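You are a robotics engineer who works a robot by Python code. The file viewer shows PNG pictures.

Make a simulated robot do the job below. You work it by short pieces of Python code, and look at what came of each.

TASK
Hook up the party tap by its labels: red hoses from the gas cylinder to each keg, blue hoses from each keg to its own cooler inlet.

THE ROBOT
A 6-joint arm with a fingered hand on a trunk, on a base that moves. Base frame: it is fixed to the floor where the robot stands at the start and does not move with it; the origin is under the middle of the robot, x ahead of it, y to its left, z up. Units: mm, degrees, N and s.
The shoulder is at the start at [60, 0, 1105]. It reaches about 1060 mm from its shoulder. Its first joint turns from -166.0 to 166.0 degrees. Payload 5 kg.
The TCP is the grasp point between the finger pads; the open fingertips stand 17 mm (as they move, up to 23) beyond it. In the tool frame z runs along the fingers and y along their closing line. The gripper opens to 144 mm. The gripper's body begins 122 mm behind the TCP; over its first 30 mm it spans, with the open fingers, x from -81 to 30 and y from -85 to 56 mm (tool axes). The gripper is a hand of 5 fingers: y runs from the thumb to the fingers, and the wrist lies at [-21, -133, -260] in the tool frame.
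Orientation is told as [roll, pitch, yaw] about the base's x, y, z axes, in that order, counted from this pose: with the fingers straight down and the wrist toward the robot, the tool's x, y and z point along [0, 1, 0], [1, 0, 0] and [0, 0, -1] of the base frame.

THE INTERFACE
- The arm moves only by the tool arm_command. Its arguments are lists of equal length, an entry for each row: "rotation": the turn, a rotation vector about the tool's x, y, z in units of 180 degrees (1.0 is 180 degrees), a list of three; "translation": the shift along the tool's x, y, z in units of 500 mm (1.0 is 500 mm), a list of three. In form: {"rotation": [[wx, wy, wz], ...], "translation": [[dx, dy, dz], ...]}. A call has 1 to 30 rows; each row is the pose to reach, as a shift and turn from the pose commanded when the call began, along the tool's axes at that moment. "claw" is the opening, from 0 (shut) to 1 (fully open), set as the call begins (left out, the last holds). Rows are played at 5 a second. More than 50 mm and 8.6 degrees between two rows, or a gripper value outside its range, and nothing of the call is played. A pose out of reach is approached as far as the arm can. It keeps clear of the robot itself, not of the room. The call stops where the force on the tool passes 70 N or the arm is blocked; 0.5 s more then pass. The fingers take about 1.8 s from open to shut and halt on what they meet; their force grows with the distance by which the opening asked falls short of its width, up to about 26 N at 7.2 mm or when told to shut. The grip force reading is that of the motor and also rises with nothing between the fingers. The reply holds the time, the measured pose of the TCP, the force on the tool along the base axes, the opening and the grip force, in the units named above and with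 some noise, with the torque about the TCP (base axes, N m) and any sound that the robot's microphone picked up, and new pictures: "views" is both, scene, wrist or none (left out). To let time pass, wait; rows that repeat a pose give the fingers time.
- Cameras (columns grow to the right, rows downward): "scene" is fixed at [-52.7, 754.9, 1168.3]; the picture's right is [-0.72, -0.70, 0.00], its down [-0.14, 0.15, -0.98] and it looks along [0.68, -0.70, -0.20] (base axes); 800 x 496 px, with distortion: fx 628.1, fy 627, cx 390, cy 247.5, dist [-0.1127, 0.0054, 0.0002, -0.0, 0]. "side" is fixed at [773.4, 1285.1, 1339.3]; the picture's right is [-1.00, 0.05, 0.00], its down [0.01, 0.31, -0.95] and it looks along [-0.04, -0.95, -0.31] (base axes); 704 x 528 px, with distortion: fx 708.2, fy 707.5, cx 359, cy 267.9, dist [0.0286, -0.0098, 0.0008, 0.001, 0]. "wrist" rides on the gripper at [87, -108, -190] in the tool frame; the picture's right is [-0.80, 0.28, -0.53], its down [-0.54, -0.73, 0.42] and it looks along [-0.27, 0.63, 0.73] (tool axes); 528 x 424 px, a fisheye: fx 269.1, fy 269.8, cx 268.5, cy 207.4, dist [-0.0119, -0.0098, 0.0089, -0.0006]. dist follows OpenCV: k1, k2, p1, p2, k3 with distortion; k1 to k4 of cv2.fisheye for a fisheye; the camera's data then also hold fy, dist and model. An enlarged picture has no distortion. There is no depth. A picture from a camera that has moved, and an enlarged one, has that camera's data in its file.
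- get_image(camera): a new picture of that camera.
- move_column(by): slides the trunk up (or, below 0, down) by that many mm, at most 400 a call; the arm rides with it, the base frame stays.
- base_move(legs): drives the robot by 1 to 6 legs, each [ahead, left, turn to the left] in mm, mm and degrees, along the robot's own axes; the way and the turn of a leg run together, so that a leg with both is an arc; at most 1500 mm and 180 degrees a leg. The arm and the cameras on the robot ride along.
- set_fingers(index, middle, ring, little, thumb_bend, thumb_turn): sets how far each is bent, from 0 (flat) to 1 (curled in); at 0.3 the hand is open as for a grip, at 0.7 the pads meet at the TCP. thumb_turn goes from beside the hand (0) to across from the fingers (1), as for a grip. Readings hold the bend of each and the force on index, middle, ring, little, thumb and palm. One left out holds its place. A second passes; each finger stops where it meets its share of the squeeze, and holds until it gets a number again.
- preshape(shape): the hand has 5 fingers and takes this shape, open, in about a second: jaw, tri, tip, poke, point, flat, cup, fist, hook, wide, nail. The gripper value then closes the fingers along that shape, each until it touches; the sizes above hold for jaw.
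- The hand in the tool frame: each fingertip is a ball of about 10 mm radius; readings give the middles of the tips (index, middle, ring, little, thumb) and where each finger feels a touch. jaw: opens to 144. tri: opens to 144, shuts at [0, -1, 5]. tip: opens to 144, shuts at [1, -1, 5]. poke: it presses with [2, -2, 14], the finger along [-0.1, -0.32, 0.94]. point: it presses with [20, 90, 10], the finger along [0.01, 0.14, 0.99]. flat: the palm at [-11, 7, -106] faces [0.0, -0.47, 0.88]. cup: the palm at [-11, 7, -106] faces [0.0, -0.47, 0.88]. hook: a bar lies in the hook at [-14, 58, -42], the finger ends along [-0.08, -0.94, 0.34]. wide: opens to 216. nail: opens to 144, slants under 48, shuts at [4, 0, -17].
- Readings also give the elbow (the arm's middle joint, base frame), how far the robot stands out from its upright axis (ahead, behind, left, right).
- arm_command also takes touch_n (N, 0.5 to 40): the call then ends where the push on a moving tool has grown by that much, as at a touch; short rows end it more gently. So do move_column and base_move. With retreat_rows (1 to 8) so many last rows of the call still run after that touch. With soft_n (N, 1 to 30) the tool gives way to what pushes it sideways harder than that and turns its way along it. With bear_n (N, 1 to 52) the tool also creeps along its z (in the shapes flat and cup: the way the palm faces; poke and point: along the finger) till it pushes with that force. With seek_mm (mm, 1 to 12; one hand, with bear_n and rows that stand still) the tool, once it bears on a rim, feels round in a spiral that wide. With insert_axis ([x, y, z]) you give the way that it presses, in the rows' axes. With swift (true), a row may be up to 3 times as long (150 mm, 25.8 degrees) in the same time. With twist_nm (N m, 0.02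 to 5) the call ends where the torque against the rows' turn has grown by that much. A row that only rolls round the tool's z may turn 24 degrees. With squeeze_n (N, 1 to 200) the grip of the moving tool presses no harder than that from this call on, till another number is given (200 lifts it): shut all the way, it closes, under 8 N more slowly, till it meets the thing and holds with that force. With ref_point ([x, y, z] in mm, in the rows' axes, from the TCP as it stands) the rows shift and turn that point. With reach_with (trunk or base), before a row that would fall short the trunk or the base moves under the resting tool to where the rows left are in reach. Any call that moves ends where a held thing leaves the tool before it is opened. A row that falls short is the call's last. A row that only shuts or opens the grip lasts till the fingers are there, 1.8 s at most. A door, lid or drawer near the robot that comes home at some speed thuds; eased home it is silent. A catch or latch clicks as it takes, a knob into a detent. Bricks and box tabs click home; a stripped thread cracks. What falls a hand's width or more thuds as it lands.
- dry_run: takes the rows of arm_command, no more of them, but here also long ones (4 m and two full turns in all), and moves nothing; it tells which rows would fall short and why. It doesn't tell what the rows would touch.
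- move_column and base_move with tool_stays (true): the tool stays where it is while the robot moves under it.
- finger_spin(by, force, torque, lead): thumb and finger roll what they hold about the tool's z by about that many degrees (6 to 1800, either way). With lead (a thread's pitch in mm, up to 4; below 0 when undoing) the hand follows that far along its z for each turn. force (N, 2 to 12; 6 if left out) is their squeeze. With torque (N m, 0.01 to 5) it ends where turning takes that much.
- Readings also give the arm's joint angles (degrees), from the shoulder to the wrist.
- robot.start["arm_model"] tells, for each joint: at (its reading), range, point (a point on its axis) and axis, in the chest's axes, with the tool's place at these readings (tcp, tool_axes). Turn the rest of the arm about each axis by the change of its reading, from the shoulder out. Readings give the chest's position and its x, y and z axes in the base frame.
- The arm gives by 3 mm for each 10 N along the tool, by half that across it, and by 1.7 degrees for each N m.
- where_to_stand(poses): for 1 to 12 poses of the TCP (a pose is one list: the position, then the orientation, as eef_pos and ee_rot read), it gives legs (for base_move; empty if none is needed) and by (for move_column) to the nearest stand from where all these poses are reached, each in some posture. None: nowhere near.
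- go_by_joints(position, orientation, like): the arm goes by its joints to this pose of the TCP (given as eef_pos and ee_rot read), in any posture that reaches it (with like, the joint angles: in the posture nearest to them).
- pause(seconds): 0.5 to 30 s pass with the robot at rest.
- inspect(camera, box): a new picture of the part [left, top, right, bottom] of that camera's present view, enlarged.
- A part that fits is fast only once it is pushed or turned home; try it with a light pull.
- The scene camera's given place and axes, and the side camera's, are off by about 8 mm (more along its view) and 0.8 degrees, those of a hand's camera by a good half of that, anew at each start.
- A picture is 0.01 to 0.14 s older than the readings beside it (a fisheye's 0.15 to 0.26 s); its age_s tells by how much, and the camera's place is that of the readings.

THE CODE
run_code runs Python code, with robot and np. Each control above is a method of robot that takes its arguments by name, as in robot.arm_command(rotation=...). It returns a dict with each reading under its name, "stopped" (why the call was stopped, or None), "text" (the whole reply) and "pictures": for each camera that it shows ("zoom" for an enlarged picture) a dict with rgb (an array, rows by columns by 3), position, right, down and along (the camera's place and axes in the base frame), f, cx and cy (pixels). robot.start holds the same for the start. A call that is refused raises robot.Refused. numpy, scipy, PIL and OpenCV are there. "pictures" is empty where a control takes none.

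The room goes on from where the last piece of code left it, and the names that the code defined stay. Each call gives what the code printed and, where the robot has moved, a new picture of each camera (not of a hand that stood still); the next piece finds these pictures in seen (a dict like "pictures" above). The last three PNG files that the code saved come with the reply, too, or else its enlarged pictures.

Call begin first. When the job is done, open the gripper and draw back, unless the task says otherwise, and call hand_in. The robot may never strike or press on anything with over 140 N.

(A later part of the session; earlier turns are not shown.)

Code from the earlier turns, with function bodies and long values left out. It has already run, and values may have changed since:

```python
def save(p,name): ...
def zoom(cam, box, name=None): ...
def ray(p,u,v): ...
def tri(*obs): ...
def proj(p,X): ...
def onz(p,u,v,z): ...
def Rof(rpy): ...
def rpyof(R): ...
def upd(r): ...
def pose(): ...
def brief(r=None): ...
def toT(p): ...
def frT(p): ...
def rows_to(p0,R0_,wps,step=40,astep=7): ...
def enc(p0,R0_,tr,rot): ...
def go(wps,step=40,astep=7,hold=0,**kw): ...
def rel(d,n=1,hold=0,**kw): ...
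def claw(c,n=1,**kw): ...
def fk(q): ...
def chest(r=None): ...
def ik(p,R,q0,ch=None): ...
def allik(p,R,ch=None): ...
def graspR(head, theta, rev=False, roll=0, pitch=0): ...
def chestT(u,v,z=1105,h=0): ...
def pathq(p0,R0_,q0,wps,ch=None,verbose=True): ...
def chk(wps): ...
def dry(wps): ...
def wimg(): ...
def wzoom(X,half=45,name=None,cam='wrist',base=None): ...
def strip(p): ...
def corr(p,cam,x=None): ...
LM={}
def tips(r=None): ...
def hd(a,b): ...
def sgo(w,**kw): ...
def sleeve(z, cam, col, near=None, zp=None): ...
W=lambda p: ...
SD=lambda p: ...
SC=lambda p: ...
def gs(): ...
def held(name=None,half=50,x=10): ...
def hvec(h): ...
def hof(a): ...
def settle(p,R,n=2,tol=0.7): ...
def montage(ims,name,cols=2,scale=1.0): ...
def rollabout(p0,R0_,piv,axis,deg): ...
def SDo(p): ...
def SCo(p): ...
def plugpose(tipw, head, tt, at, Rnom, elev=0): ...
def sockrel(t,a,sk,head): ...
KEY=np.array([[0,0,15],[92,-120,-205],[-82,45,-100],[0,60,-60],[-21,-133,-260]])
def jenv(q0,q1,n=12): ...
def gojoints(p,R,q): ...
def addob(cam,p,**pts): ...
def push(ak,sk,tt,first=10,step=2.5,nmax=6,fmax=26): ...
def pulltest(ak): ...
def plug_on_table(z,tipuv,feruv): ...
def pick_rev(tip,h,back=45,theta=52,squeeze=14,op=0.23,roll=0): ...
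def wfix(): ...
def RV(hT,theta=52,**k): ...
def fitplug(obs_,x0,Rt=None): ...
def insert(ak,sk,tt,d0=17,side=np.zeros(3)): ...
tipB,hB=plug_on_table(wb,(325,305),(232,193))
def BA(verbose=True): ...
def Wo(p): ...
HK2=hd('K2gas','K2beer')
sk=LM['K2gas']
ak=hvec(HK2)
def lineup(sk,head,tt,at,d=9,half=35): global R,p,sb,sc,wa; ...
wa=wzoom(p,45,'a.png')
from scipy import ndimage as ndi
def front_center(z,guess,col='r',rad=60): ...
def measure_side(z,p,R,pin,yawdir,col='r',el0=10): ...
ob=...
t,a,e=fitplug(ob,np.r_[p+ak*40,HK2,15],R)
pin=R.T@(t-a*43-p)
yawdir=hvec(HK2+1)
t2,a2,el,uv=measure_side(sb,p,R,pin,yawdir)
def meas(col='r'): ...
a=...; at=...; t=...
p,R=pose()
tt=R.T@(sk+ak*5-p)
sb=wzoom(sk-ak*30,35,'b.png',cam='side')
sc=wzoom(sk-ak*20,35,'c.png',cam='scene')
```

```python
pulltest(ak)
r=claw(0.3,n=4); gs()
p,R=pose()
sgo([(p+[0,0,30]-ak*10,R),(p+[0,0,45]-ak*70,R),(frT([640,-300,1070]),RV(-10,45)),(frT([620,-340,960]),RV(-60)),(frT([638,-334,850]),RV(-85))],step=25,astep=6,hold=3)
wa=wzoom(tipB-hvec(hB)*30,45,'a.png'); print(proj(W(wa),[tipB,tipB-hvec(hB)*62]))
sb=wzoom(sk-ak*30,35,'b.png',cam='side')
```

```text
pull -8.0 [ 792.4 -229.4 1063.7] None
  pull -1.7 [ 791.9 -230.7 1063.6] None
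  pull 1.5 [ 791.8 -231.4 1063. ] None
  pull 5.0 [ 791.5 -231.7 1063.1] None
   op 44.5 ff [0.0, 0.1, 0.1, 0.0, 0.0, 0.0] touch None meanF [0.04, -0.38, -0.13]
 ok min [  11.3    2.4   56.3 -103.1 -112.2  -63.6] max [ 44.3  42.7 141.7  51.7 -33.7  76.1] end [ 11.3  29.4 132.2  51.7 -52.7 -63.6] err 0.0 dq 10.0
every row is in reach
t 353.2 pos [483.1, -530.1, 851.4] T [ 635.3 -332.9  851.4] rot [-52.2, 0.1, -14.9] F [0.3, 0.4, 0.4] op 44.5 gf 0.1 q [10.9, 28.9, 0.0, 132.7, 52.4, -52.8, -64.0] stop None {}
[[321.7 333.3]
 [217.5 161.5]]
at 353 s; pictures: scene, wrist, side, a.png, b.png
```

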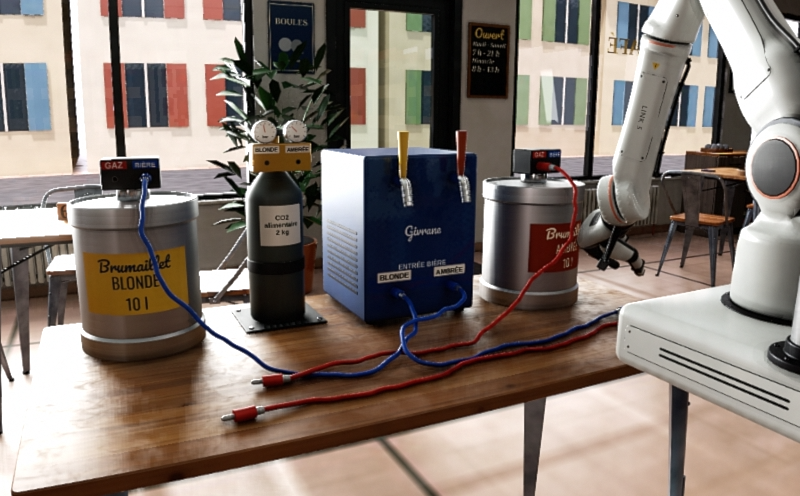

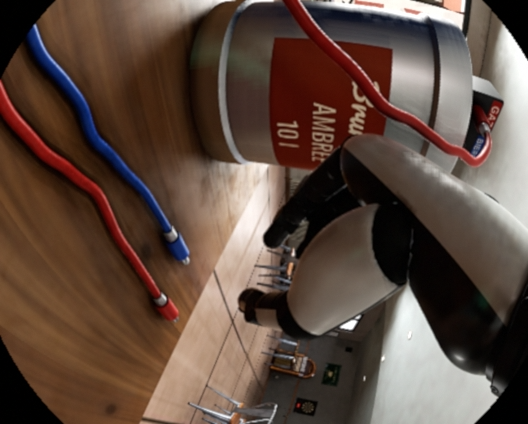

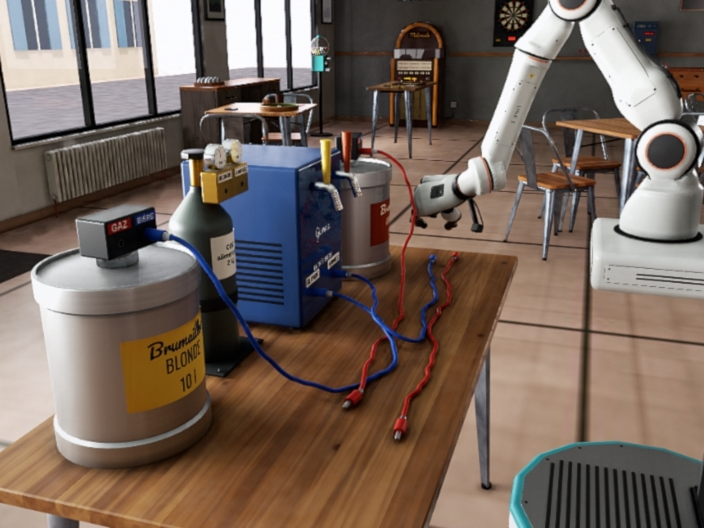

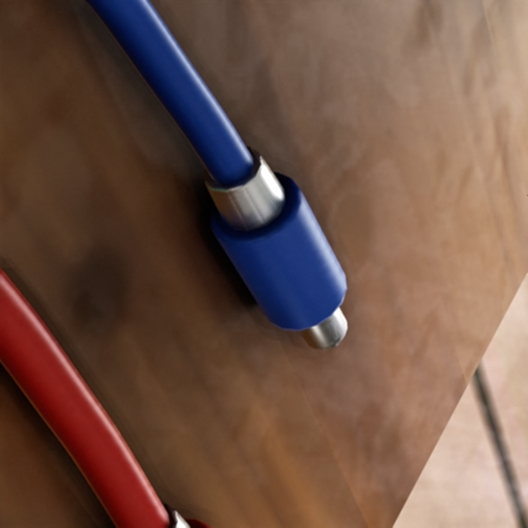

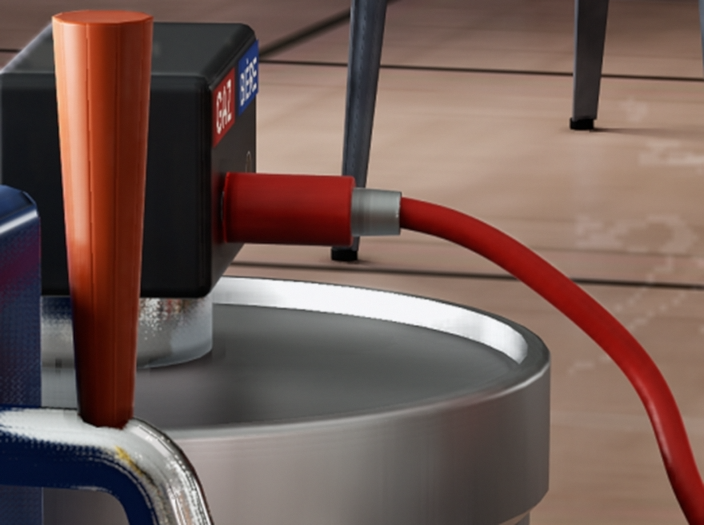

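```python
tipB,hB=plug_on_table(wa,(330,333),(233,169))
pick_rev(tipB,hB,back=43)
r=claw(0.0,n=8,squeeze_n=200); brief(); gs(); ims=[wfix()['rgb']]
r=sgo([(frT([630,-330,790]),graspR(hB,52,True))],step=12,hold=2); gs(); ims.append(wfix()['rgb'])
montage(ims,'a.png',cols=2,scale=0.8)
```

```text
tip [ 646.3 -382.6  750.2] fer [ 640.9 -322.8  750.2] len 60.1 head -104.9
 ok min [ 11.5  32.4 126.3  48.7 -61.  -61.5] max [ 12.2  43.9 131.2  50.9 -54.6 -54.3] end [ 12.2  43.9 126.3  48.7 -61.  -54.3] err 0.0 dq 3.2
every row is in reach
t 354.9 pos [485.5, -538.8, 767.2] T [ 640.5 -340.3  767.2] rot [-51.7, 0.0, -15.1] F [-1.2, 0.0, 0.7] op 33.1 gf 0.0 q [11.8, 43.9, 0.0, 126.5, 49.2, -60.9, -54.2] stop None {}
t 358.4 pos [490.3, -541.2, 754.6] T [ 645.8 -340.9  754.6] rot [-52.2, 0.1, -14.8] F [-0.4, -0.1, 1.6] op 33.6 gf 0.0 q [11.7, 46.3, 0.0, 125.2, 49.2, -62.6, -53.2] stop stopped in row 10: the force on the tool changed by as much as was asked; the commanded pose now lies on the row's line, as far along as the tool got {}
   op 33.6 ff [0.2, 0.0, 0.0, 0.1, 0.9, 0.0] touch [None, None, None, None, [5.8, -32.2, 18.3]] meanF None
[[ 672.4 -342.9  750.8]
 [ 618.  -346.6  752.3]]
t 360.5 pos [489.8, -540.6, 755.4] T [ 645.2 -340.5  755.4] rot [-52.4, 0.0, -14.7] F [0.3, 0.2, 1.6] op 10.5 gf 25.4 q [11.8, 46.3, 0.0, 125.2, 49.0, -62.7, -53.1] stop None {}
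   op 10.5 ff [27.2, 0.0, 0.1, 0.0, 24.7, 0.0] touch [[0.9, 7.6, 6.5], None, None, None, [0.8, -8.5, 4.3]] meanF [0.56, -0.17, 1.77]
 ok min [ 10.9  39.4 127.7  49.5 -61.6 -55.1] max [ 11.5  42.9 130.2  50.2 -60.5 -54.1] end [ 10.9  39.4 130.2  50.2 -60.5 -55.1] err 0.0 dq 3.5
every row is in reach
t 361.8 pos [478.6, -526.3, 788.7] T [ 629.7 -330.9  788.7] rot [-51.7, 0.2, -14.9] F [0.4, 0.1, -0.1] op 12.2 gf 11.8 q [10.9, 39.3, 0.0, 130.4, 50.1, -60.4, -54.9] stop None {}
   op 12.2 ff [10.8, 0.0, 0.0, 0.1, 10.8, 0.0] touch [[1.5, 7.6, 6.1], None, None, None, [-0.1, -8.3, 4.2]] meanF [-0.2, 0.03, -0.26]
at 362 s; pictures: scene, wrist, side, a.png
```

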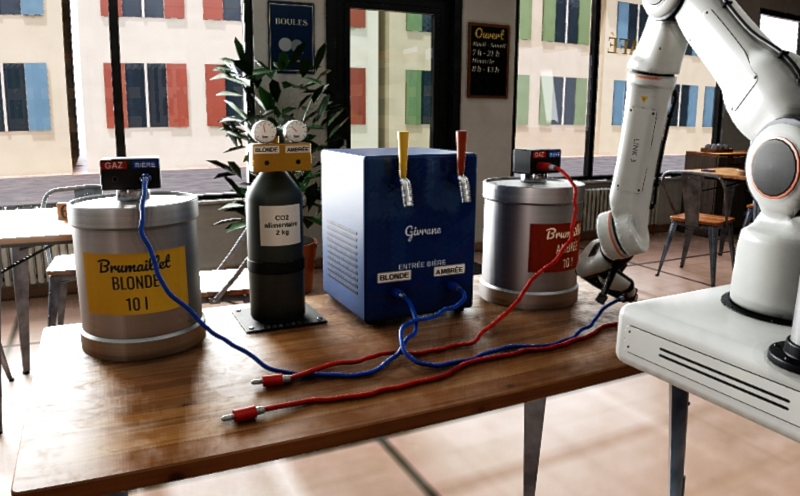

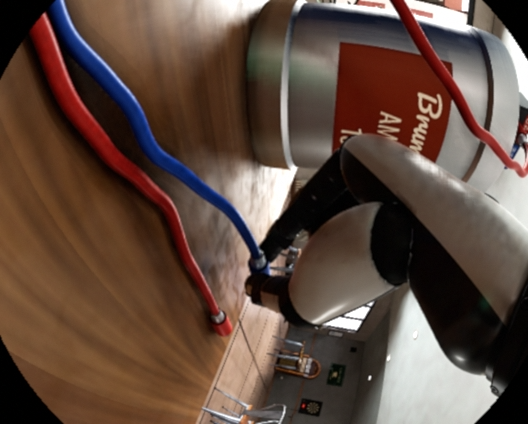

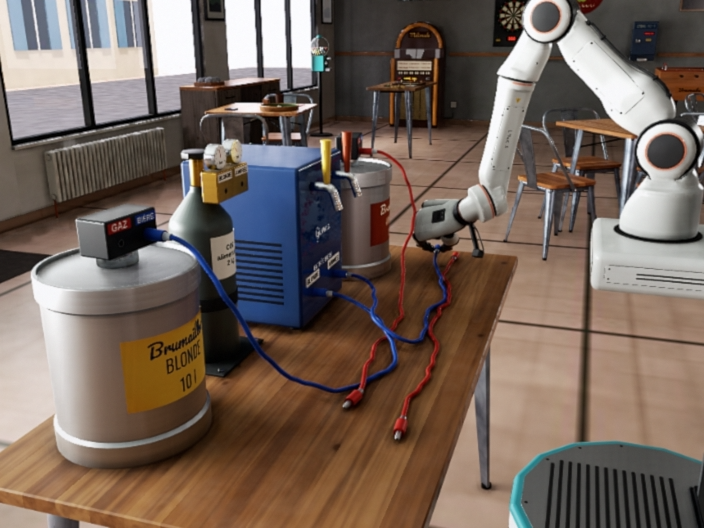

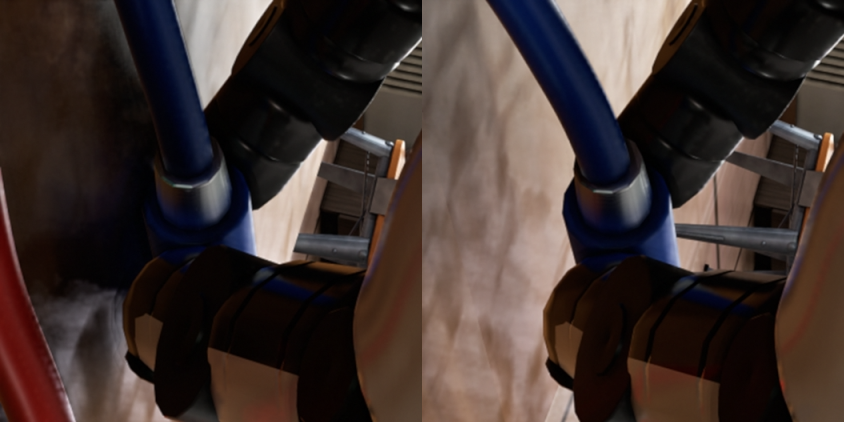

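```python
sk=LM['K2beer']; ak=hvec(HK2)
w=[(frT([615,-335,930]),RV(-55,60)),(frT([650,-350,1085]),RV(-10,65)),(frT([735,-335,1100]),RV(10,62)),(frT([742,-295,1063]),RV(HK2+20,52))]
r=sgo(w,step=25,astep=6,hold=3); gs()
p,R=pose()
wa=wzoom(p,45,'a.png'); sc=wzoom(p+ak*25,35,'c.png',cam='scene'); sb=wzoom(p+ak*25,35,'b.png',cam='side')
```

```text
ok min [  12.4    8.8   86.6  -89.1 -102.   -54.8] max [ 51.9  37.2 145.3  45.8 -53.9  27.2] end [ 39.7  30.6  87.7 -89.1 -95.1  27.2] err 0.0 dq 7.0
every row is in reach
t 367.7 pos [595.1, -529.8, 1065.1] T [ 740.4 -294.3 1065.1] rot [-52.4, 0.1, 79.9] F [0.9, 0.0, 0.1] op 11.4 gf 11.9 q [39.7, 29.6, 0.0, 89.1, -88.9, -94.3, 26.1] stop None {}
   op 11.4 ff [10.2, 0.0, 0.0, 0.0, 10.2, 0.0] touch [[1.6, 7.0, 6.1], None, None, None, [1.7, -9.3, 3.9]] meanF [-0.1, -0.1, -0.56]
at 368 s; pictures: scene, wrist, side, a.png, c.png, b.png
```

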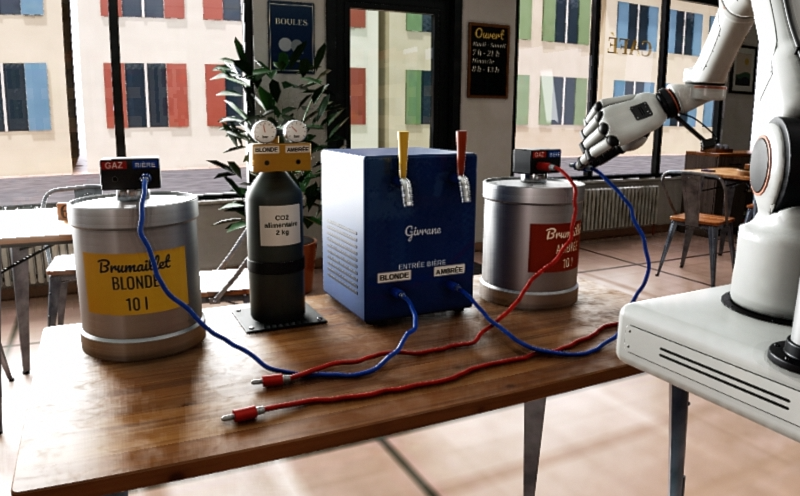

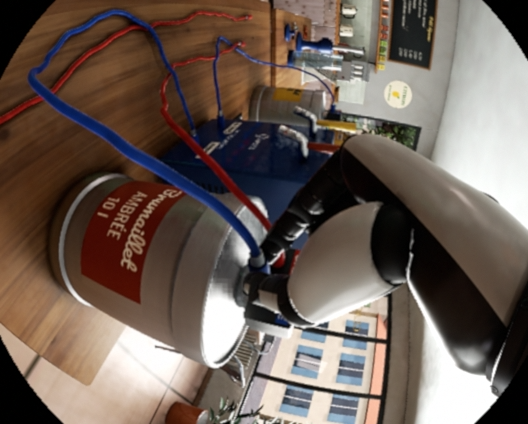

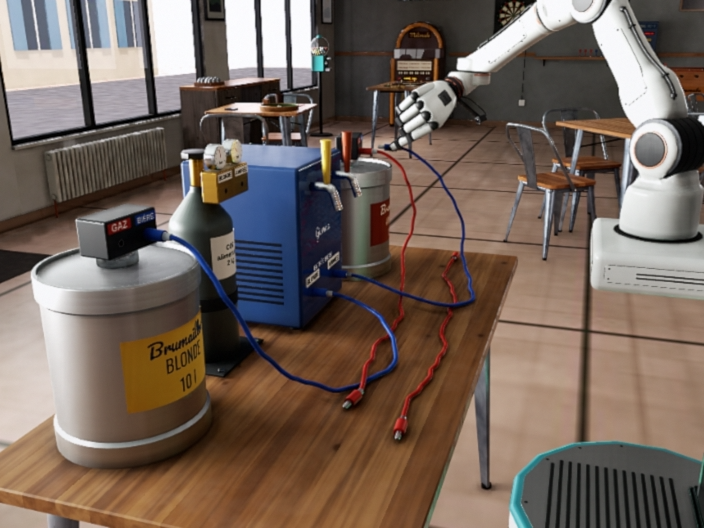

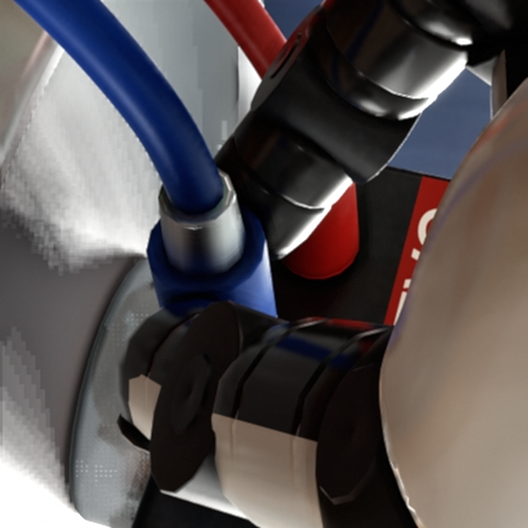

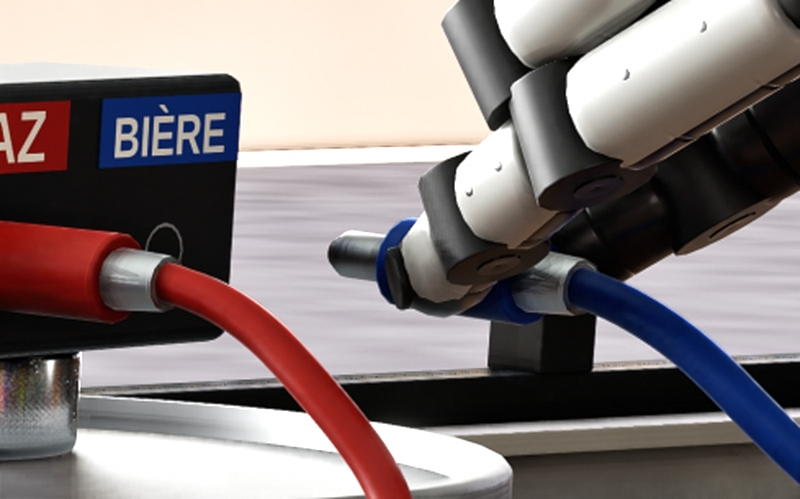

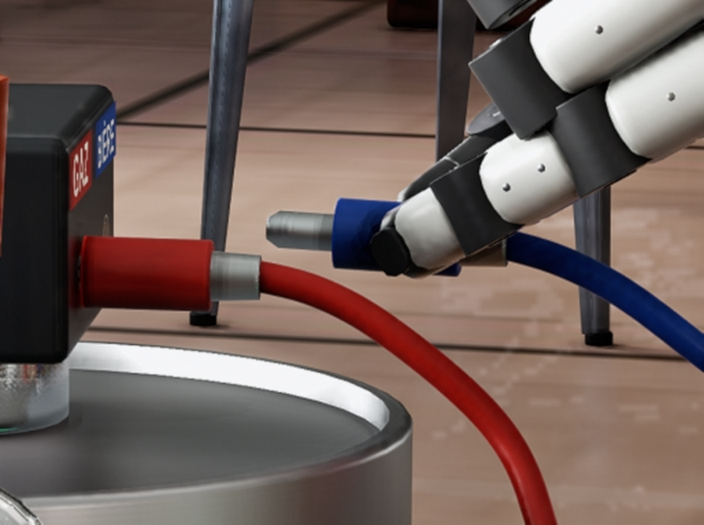

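```python
ob=[(Wo(wa),195,195,62),(Wo(wa),206,250,50),(SC(sc),581,287,62),(SC(sc),330,253,0),(SC(sc),407,263,18),(SD(sb),266,229,0),(SD(sb),335,233,18),(SD(sb),507,245,62)]
for Rt in (None,R):
    t,a,e=fitplug(ob,np.r_[p+ak*40,HK2,0],Rt); print(e); sockrel(t,a,sk,HK2)
print(proj(SC(sc),sk),proj(SD(sb),sk))
tt,at=R.T@(t-p),R.T@a; print(tt,np.round(at,3).tolist())
lineup(sk,HK2,tt,at)
```

```text
0.7428666224697054
tip rel socket: along -40.5 left -3.3 up 2.4 | yaw err -2.9 elev 2.1
0.8103982278729518
tip rel socket: along -40.5 left -3.0 up 2.4 | yaw err -2.5 elev 2.1
[163.1 251. ] [106.3 238.1]
[-22.5  -2.6  38.7] [-0.638, -0.039, 0.769]
 ok min [ 36.9  32.2  79.8 -90.2 -96.7  29.5] max [ 38.3  34.8  84.4 -89.6 -95.4  32.6] end [ 36.9  34.8  79.8 -90.2 -96.7  32.6] err 0.0 dq 4.6
every row is in reach
t 369.0 pos [627.7, -533.2, 1064.0] T [ 772.2 -286.4 1064. ] rot [-50.5, 0.0, 82.5] F [0.0, -1.1, 0.0] op 11.4 gf 11.9 q [37.0, 34.8, 0.0, 80.1, -90.1, -96.8, 32.3] stop None {}
   op 11.5 ff [11.0, 0.1, 0.1, 0.1, 10.9, 0.0] touch [[0.8, 7.1, 6.1], None, None, None, [-0.6, -8.9, 4.1]] meanF [-0.36, -0.44, -0.3]
pose err [-1.8 -2.2 -1.7]
side  [[207.0, 228.0], [242.0, 229.0], [312.0, 230.0], [437.0, 232.0], [484.0, 233.0]]
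scene [[254.0, 251.0], [288.0, 254.0], [359.0, 260.0], [488.0, 271.0], [538.0, 275.0]]
wrist [[262.0, 432.0], [256.0, 408.0], [245.0, 354.0], [222.0, 245.0], [212.0, 198.0]]
at 370 s; pictures: scene, wrist, side, a.png, c.png, b.png
```

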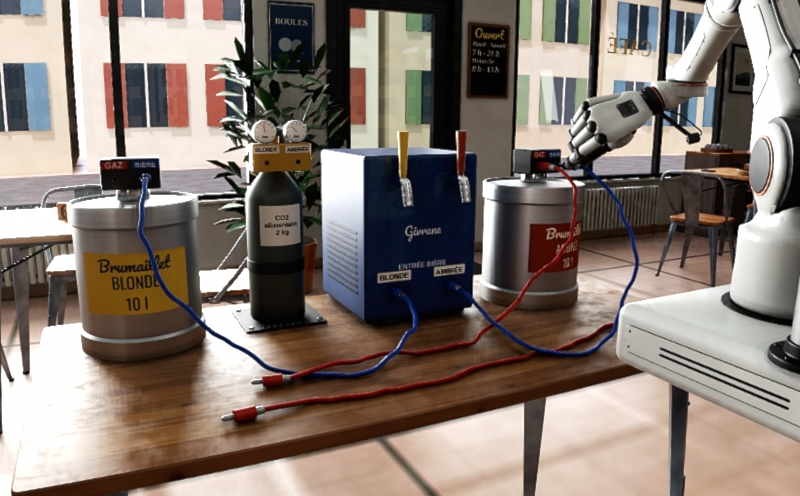

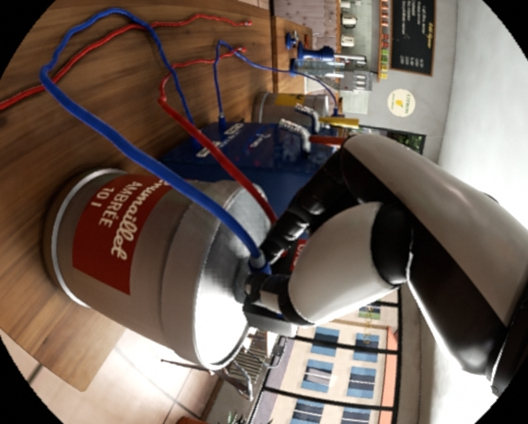

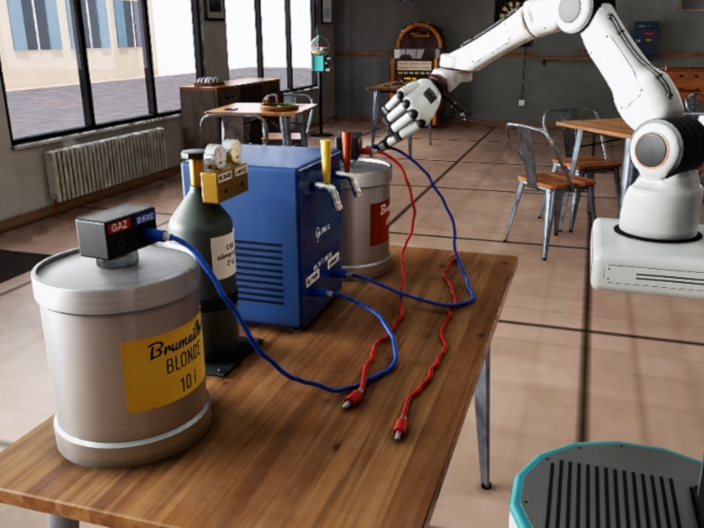

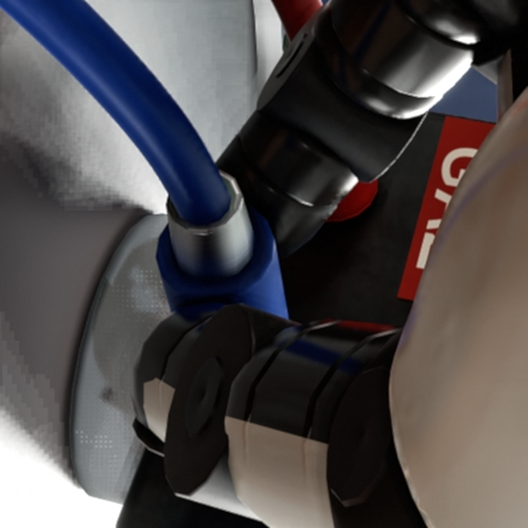

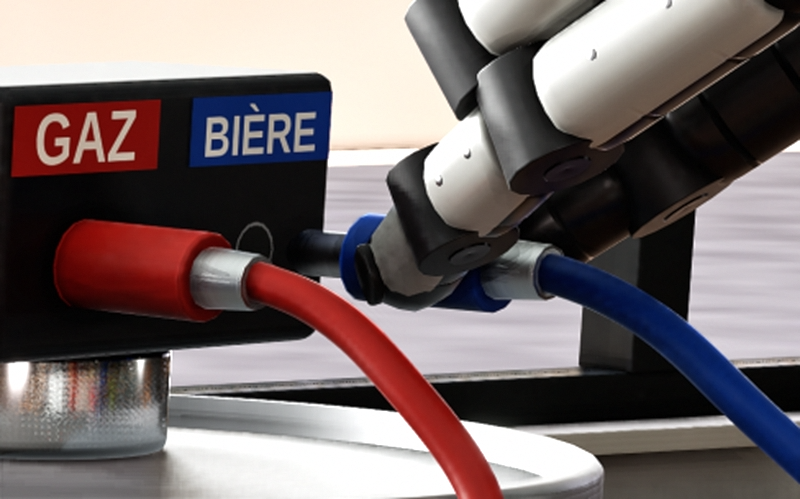

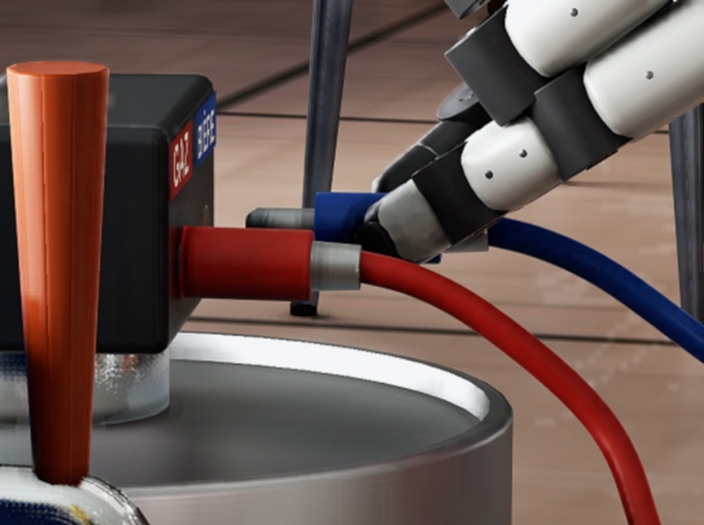

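```python
p,R=pose(); tt=R.T@(sk-ak*10.2-p)
al=insert(ak,sk,tt,d0=18,side=hvec(HK2+90)*0.7+[0,0,-0.4])
if al>5:
    r=push(ak,sk,tt,first=9); gs()
sb=wzoom(sk-ak*30,35,'b.png',cam='side'); sc=wzoom(sk-ak*20,35,'c.png',cam='scene')
```

```text
t 372.0 pos [641.6, -537.4, 1062.9] T [ 786.7 -285.6 1062.9] rot [-49.7, -0.1, 82.5] F [-3.0, -0.7, 0.6] op 12.1 gf 21.1 q [35.8, 36.8, 0.0, 76.6, -90.7, -96.6, 34.7] stop None {}
   op 12.1 ff [13.2, 0.0, 0.1, 0.1, 13.7, 0.0] touch [[1.6, 6.9, 4.7], None, None, None, [0.8, -8.9, 4.4]] meanF None
tip along 7.4
along 16.6 F 7.4 [-7.2, 1.8, 0.1] None [24.6, 0.0, 0.1, 0.1, 24.6, 0.0] None
along 16.1 F 10.4 [-10.3, 1.4, 0.5] None [25.3, 0.1, 0.0, 0.0, 25.1, 0.0] None
along 16.7 F 13.6 [-13.4, 2.2, -0.4] None [25.2, 0.0, 0.0, 0.0, 25.6, 0.0] None
along 19.9 F 11.7 [-11.7, 1.2, 0.0] snap [25.3, 0.0, 0.1, 0.0, 25.4, 0.0] None
   op 11.4 ff [25.3, 0.0, 0.1, 0.0, 25.4, 0.0] touch [[1.5, 7.9, 5.8], None, None, None, [1.5, -8.4, 4.0]] meanF None
at 376 s; pictures: scene, wrist, side, b.png, c.png
```

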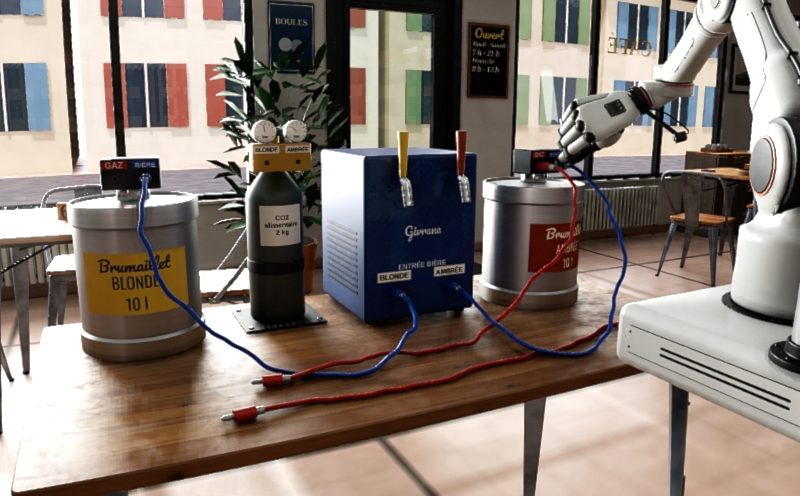

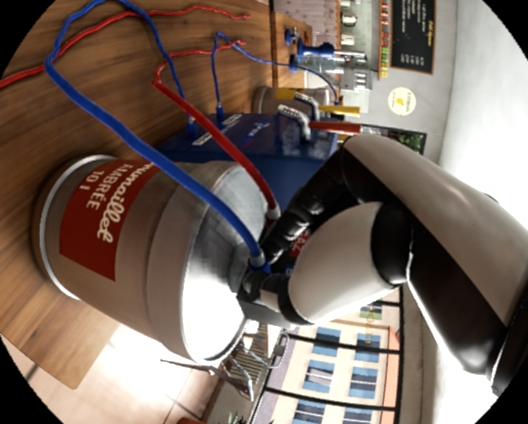

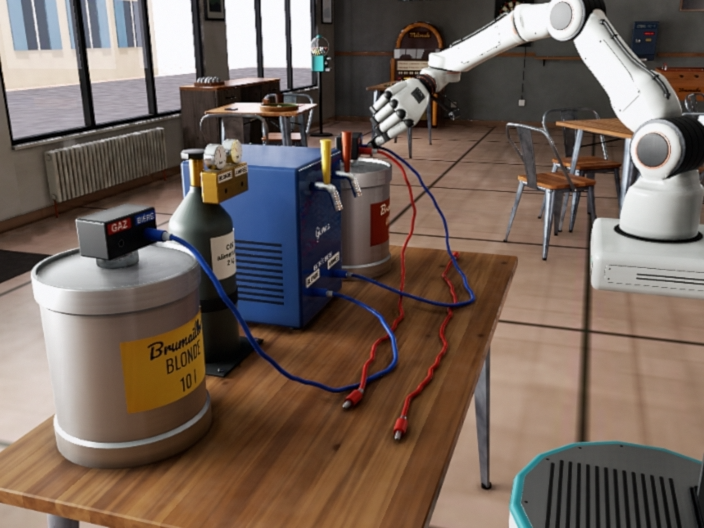

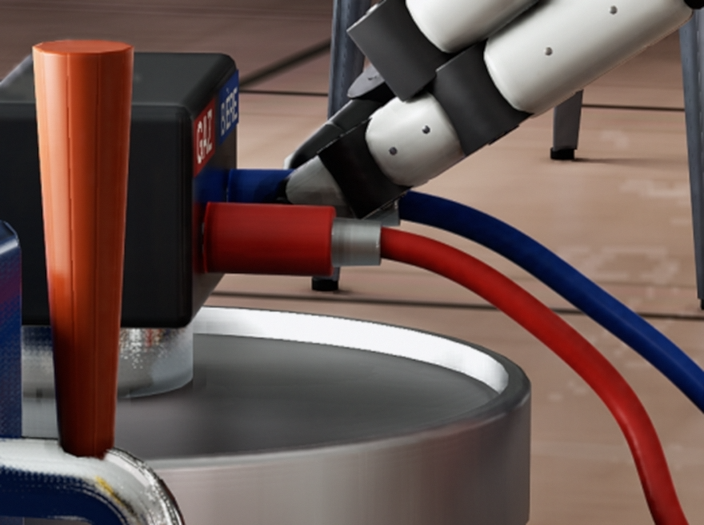

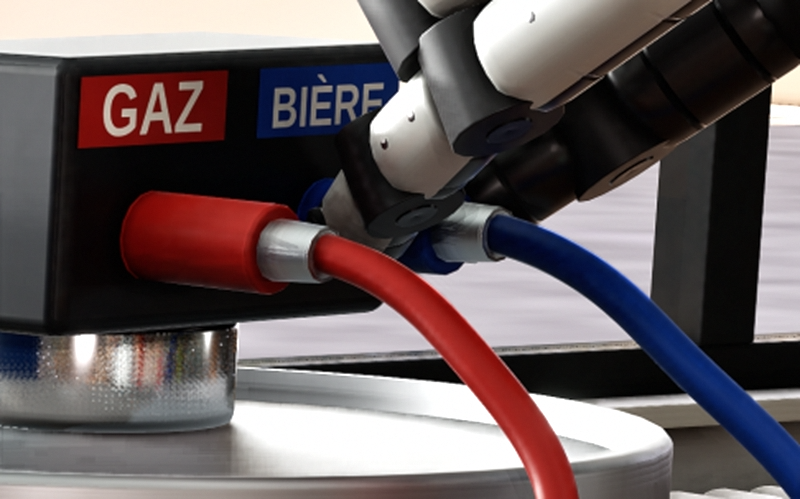

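```python
pulltest(ak)
r=claw(0.22,n=4); gs()
p,R=pose()
sgo([(p+[0,0,35]-ak*12,R),(p+[0,0,60]-ak*80,R),(frT([600,-200,1130]),RV(0))],step=25,astep=6,hold=1)
sc=wzoom(sk-ak*20,35,'c.png',cam='scene')
r=upd(robot.base_move(legs=[[-20,335,0]])); brief(); print(toT(r['chest position']),r['robot x, y, heading']); STN=4
sb=wzoom(frT([620,380,750]),70,'b.png',cam='side'); sc=wzoom(frT([620,380,750]),90,'a.png',cam='scene')
```

```text
pull -7.2 [ 799.1 -283.8 1062. ] None
  pull -1.2 [ 798.1 -283.6 1063.6] None
  pull 1.8 [ 797.9 -283.6 1063.4] None
  pull 6.1 [ 797.5 -283.4 1062.7] None
   op 35.4 ff [0.1, 0.0, 0.0, 0.1, 0.1, 0.0] touch None meanF [0.27, -0.31, 0.2]
 ok min [  35.6   -5.9   74.6  -90.2 -103.8   26.3] max [ 41.2  36.5 124.8 -89.1 -85.7  39.1] end [ 41.2  -5.9 124.8 -89.4 -85.7  26.3] err 0.0 dq 6.1
every row is in reach
t 385.1 pos [492.8, -393.5, 1129.3] T [ 597.7 -201.2 1129.3] rot [-52.2, 0.2, 70.2] F [0.0, 0.3, -0.4] op 35.4 gf 0.1 q [41.5, -6.0, 0.0, 125.0, -89.4, -86.0, 25.9] stop None {}
t 387.4 pos [587.7, -72.6, 1130.1] T [ 577.1  132.8 1130.1] rot [-52.2, 0.3, 69.9] F [-0.5, 0.1, 0.8] op 35.3 gf 0.0 q [41.4, -6.1, 0.0, 125.1, -89.5, -85.8, 25.9] stop None {}
[  40.   251.8 1115.5] [126.6, 227.9, -19.9]
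at 387 s; pictures: scene, wrist, side, c.png, b.png, a.png
```

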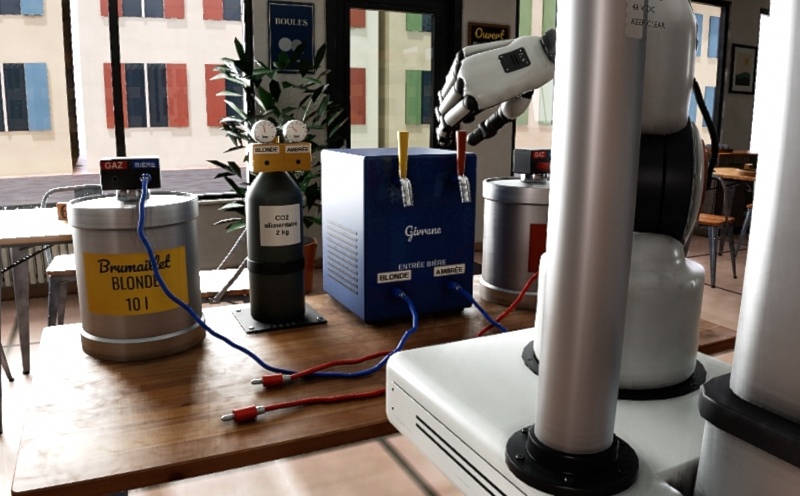

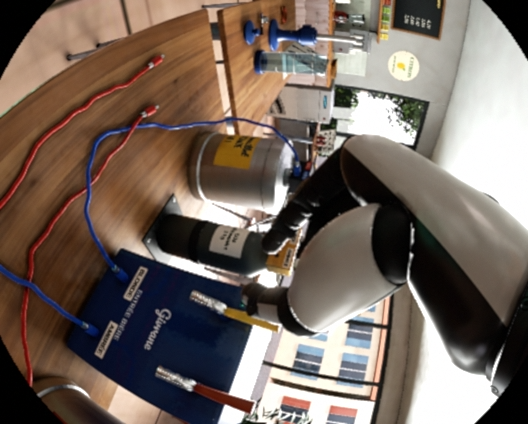

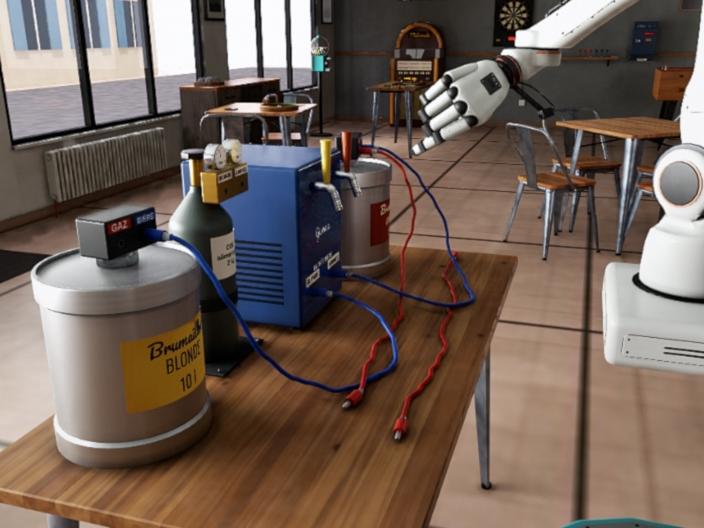

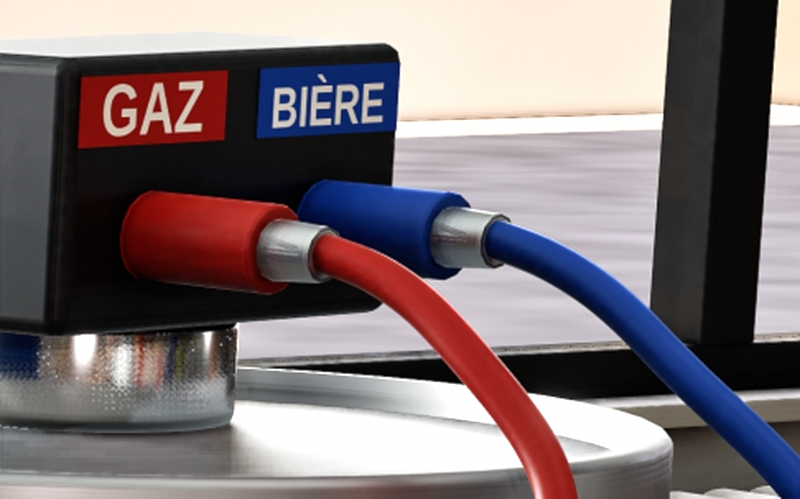

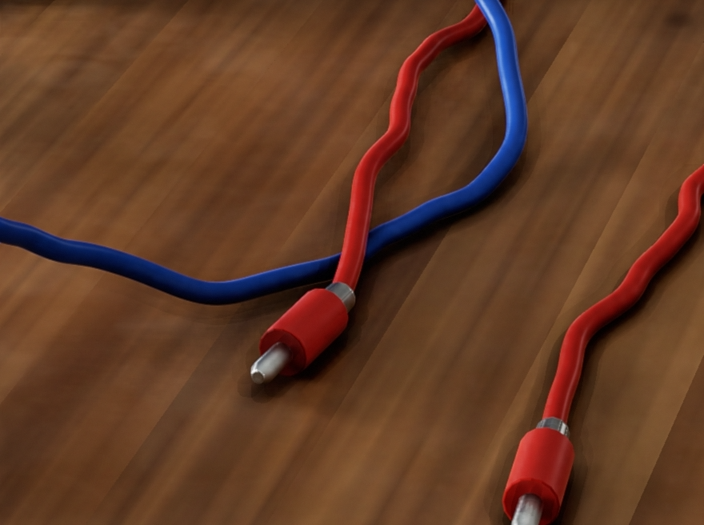

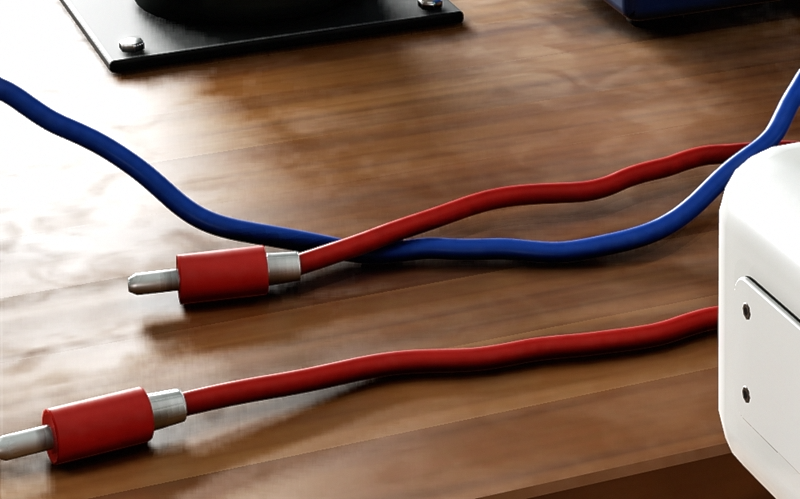

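```python
from PIL import Image
s_=robot.get_image(camera='scene')['pictures']['scene']; d_=robot.get_image(camera='side')['pictures']['side']
Image.fromarray(s_['rgb']).resize((1600,992),Image.LANCZOS).save('a.png'); Image.fromarray(d_['rgb']).resize((1408,1056),Image.LANCZOS).save('b.png')
brief()
```

```text
t 387.4 pos [587.7, -72.6, 1130.1] T [ 577.1  132.8 1130.1] rot [-52.2, 0.3, 69.9] F [-0.5, 0.1, 0.8] op 35.3 gf 0.0 q [41.4, -6.1, 0.0, 125.1, -89.5, -85.8, 25.9] stop None {}
at 387 s; pictures: a.png, b.png
```

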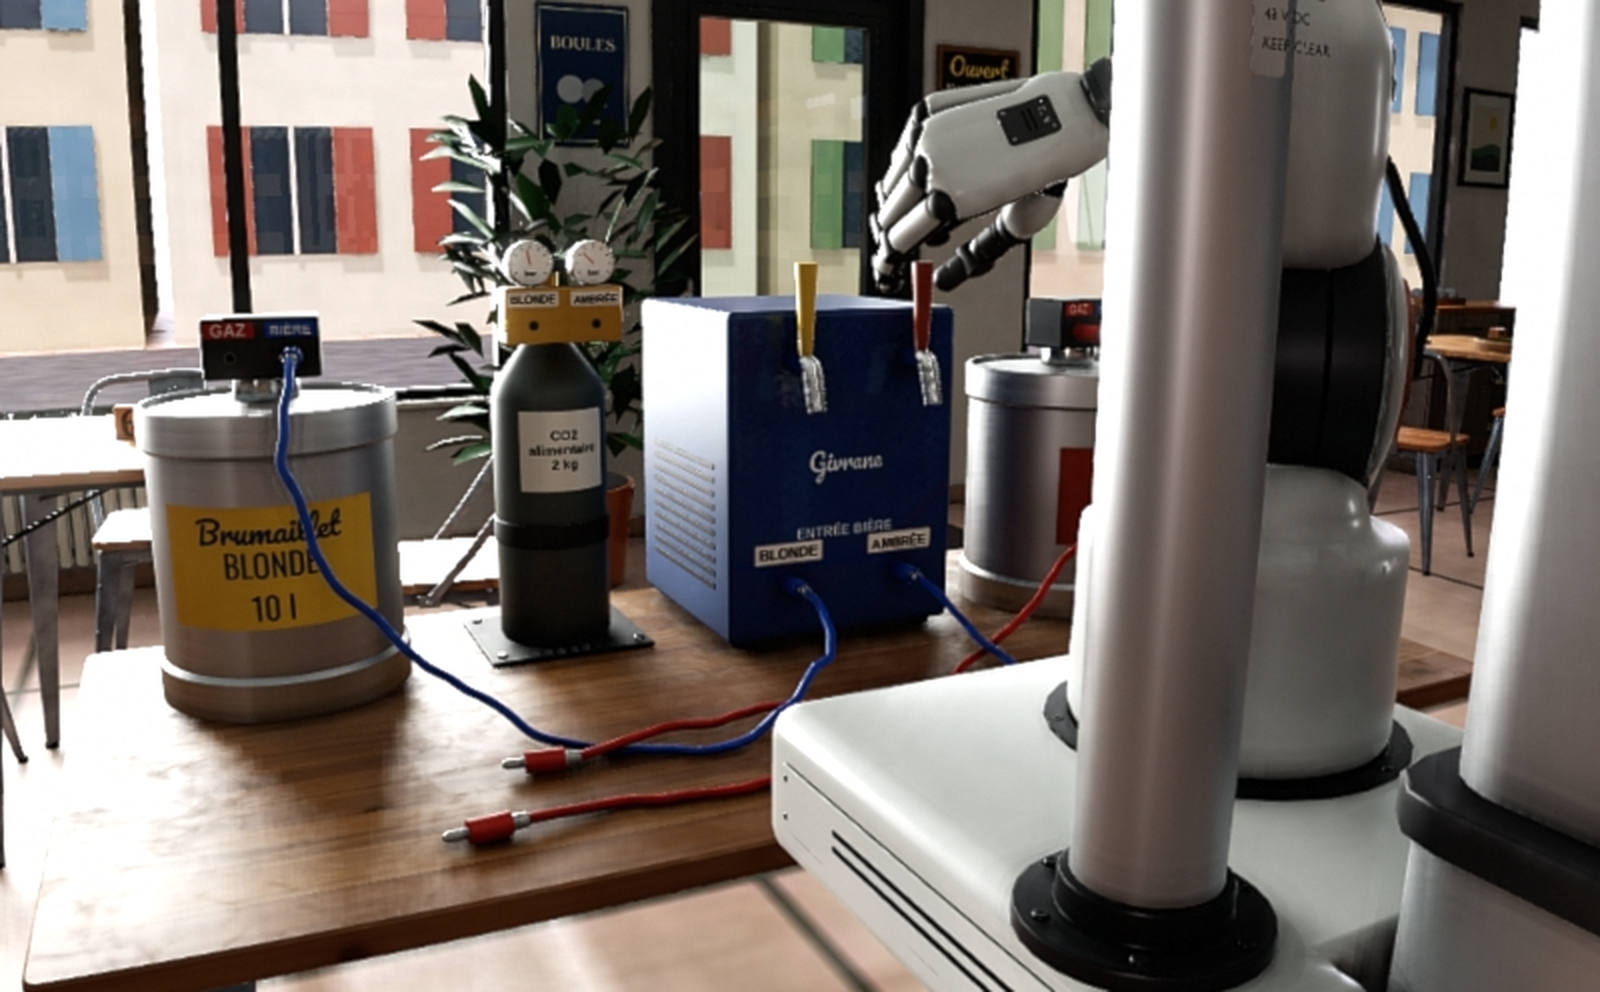

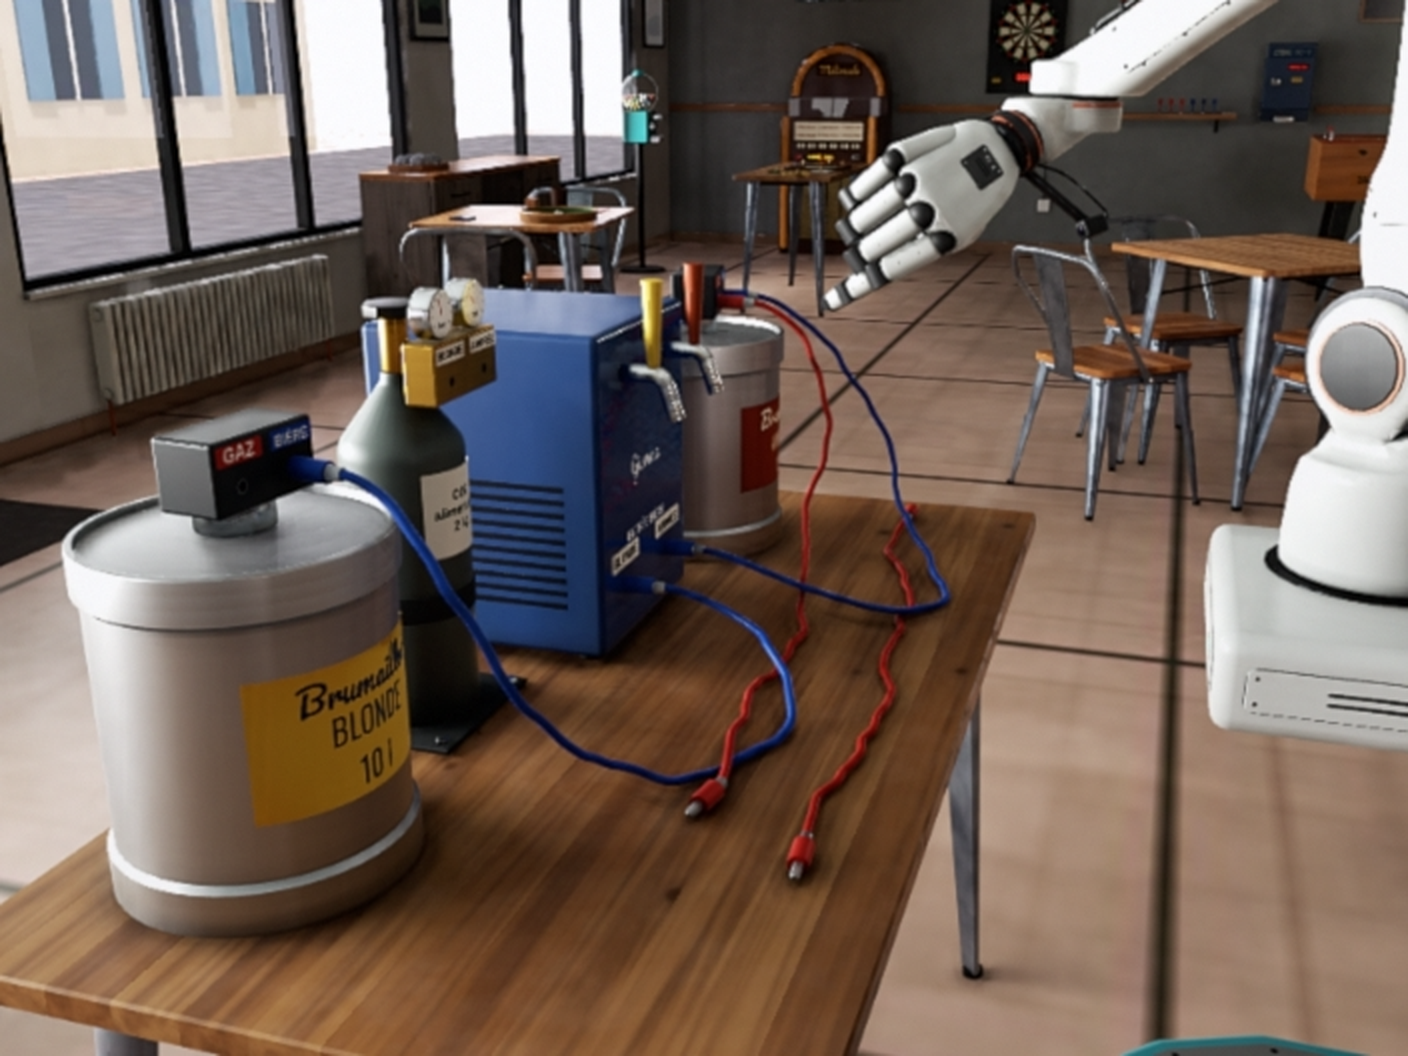

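```python
X=frT([615,425,750]) if True else None
print(X)
sb=wzoom(X,45,'b.png',cam='side'); sc=wzoom(X,60,'c.png',cam='scene')
print(KEY)
```

```text
[723.3 189.  750. ]
[[   0    0   15]
 [  92 -120 -205]
 [ -82   45 -100]
 [   0   60  -60]
 [ -21 -133 -260]]
at 387 s; pictures: b.png, c.png
```

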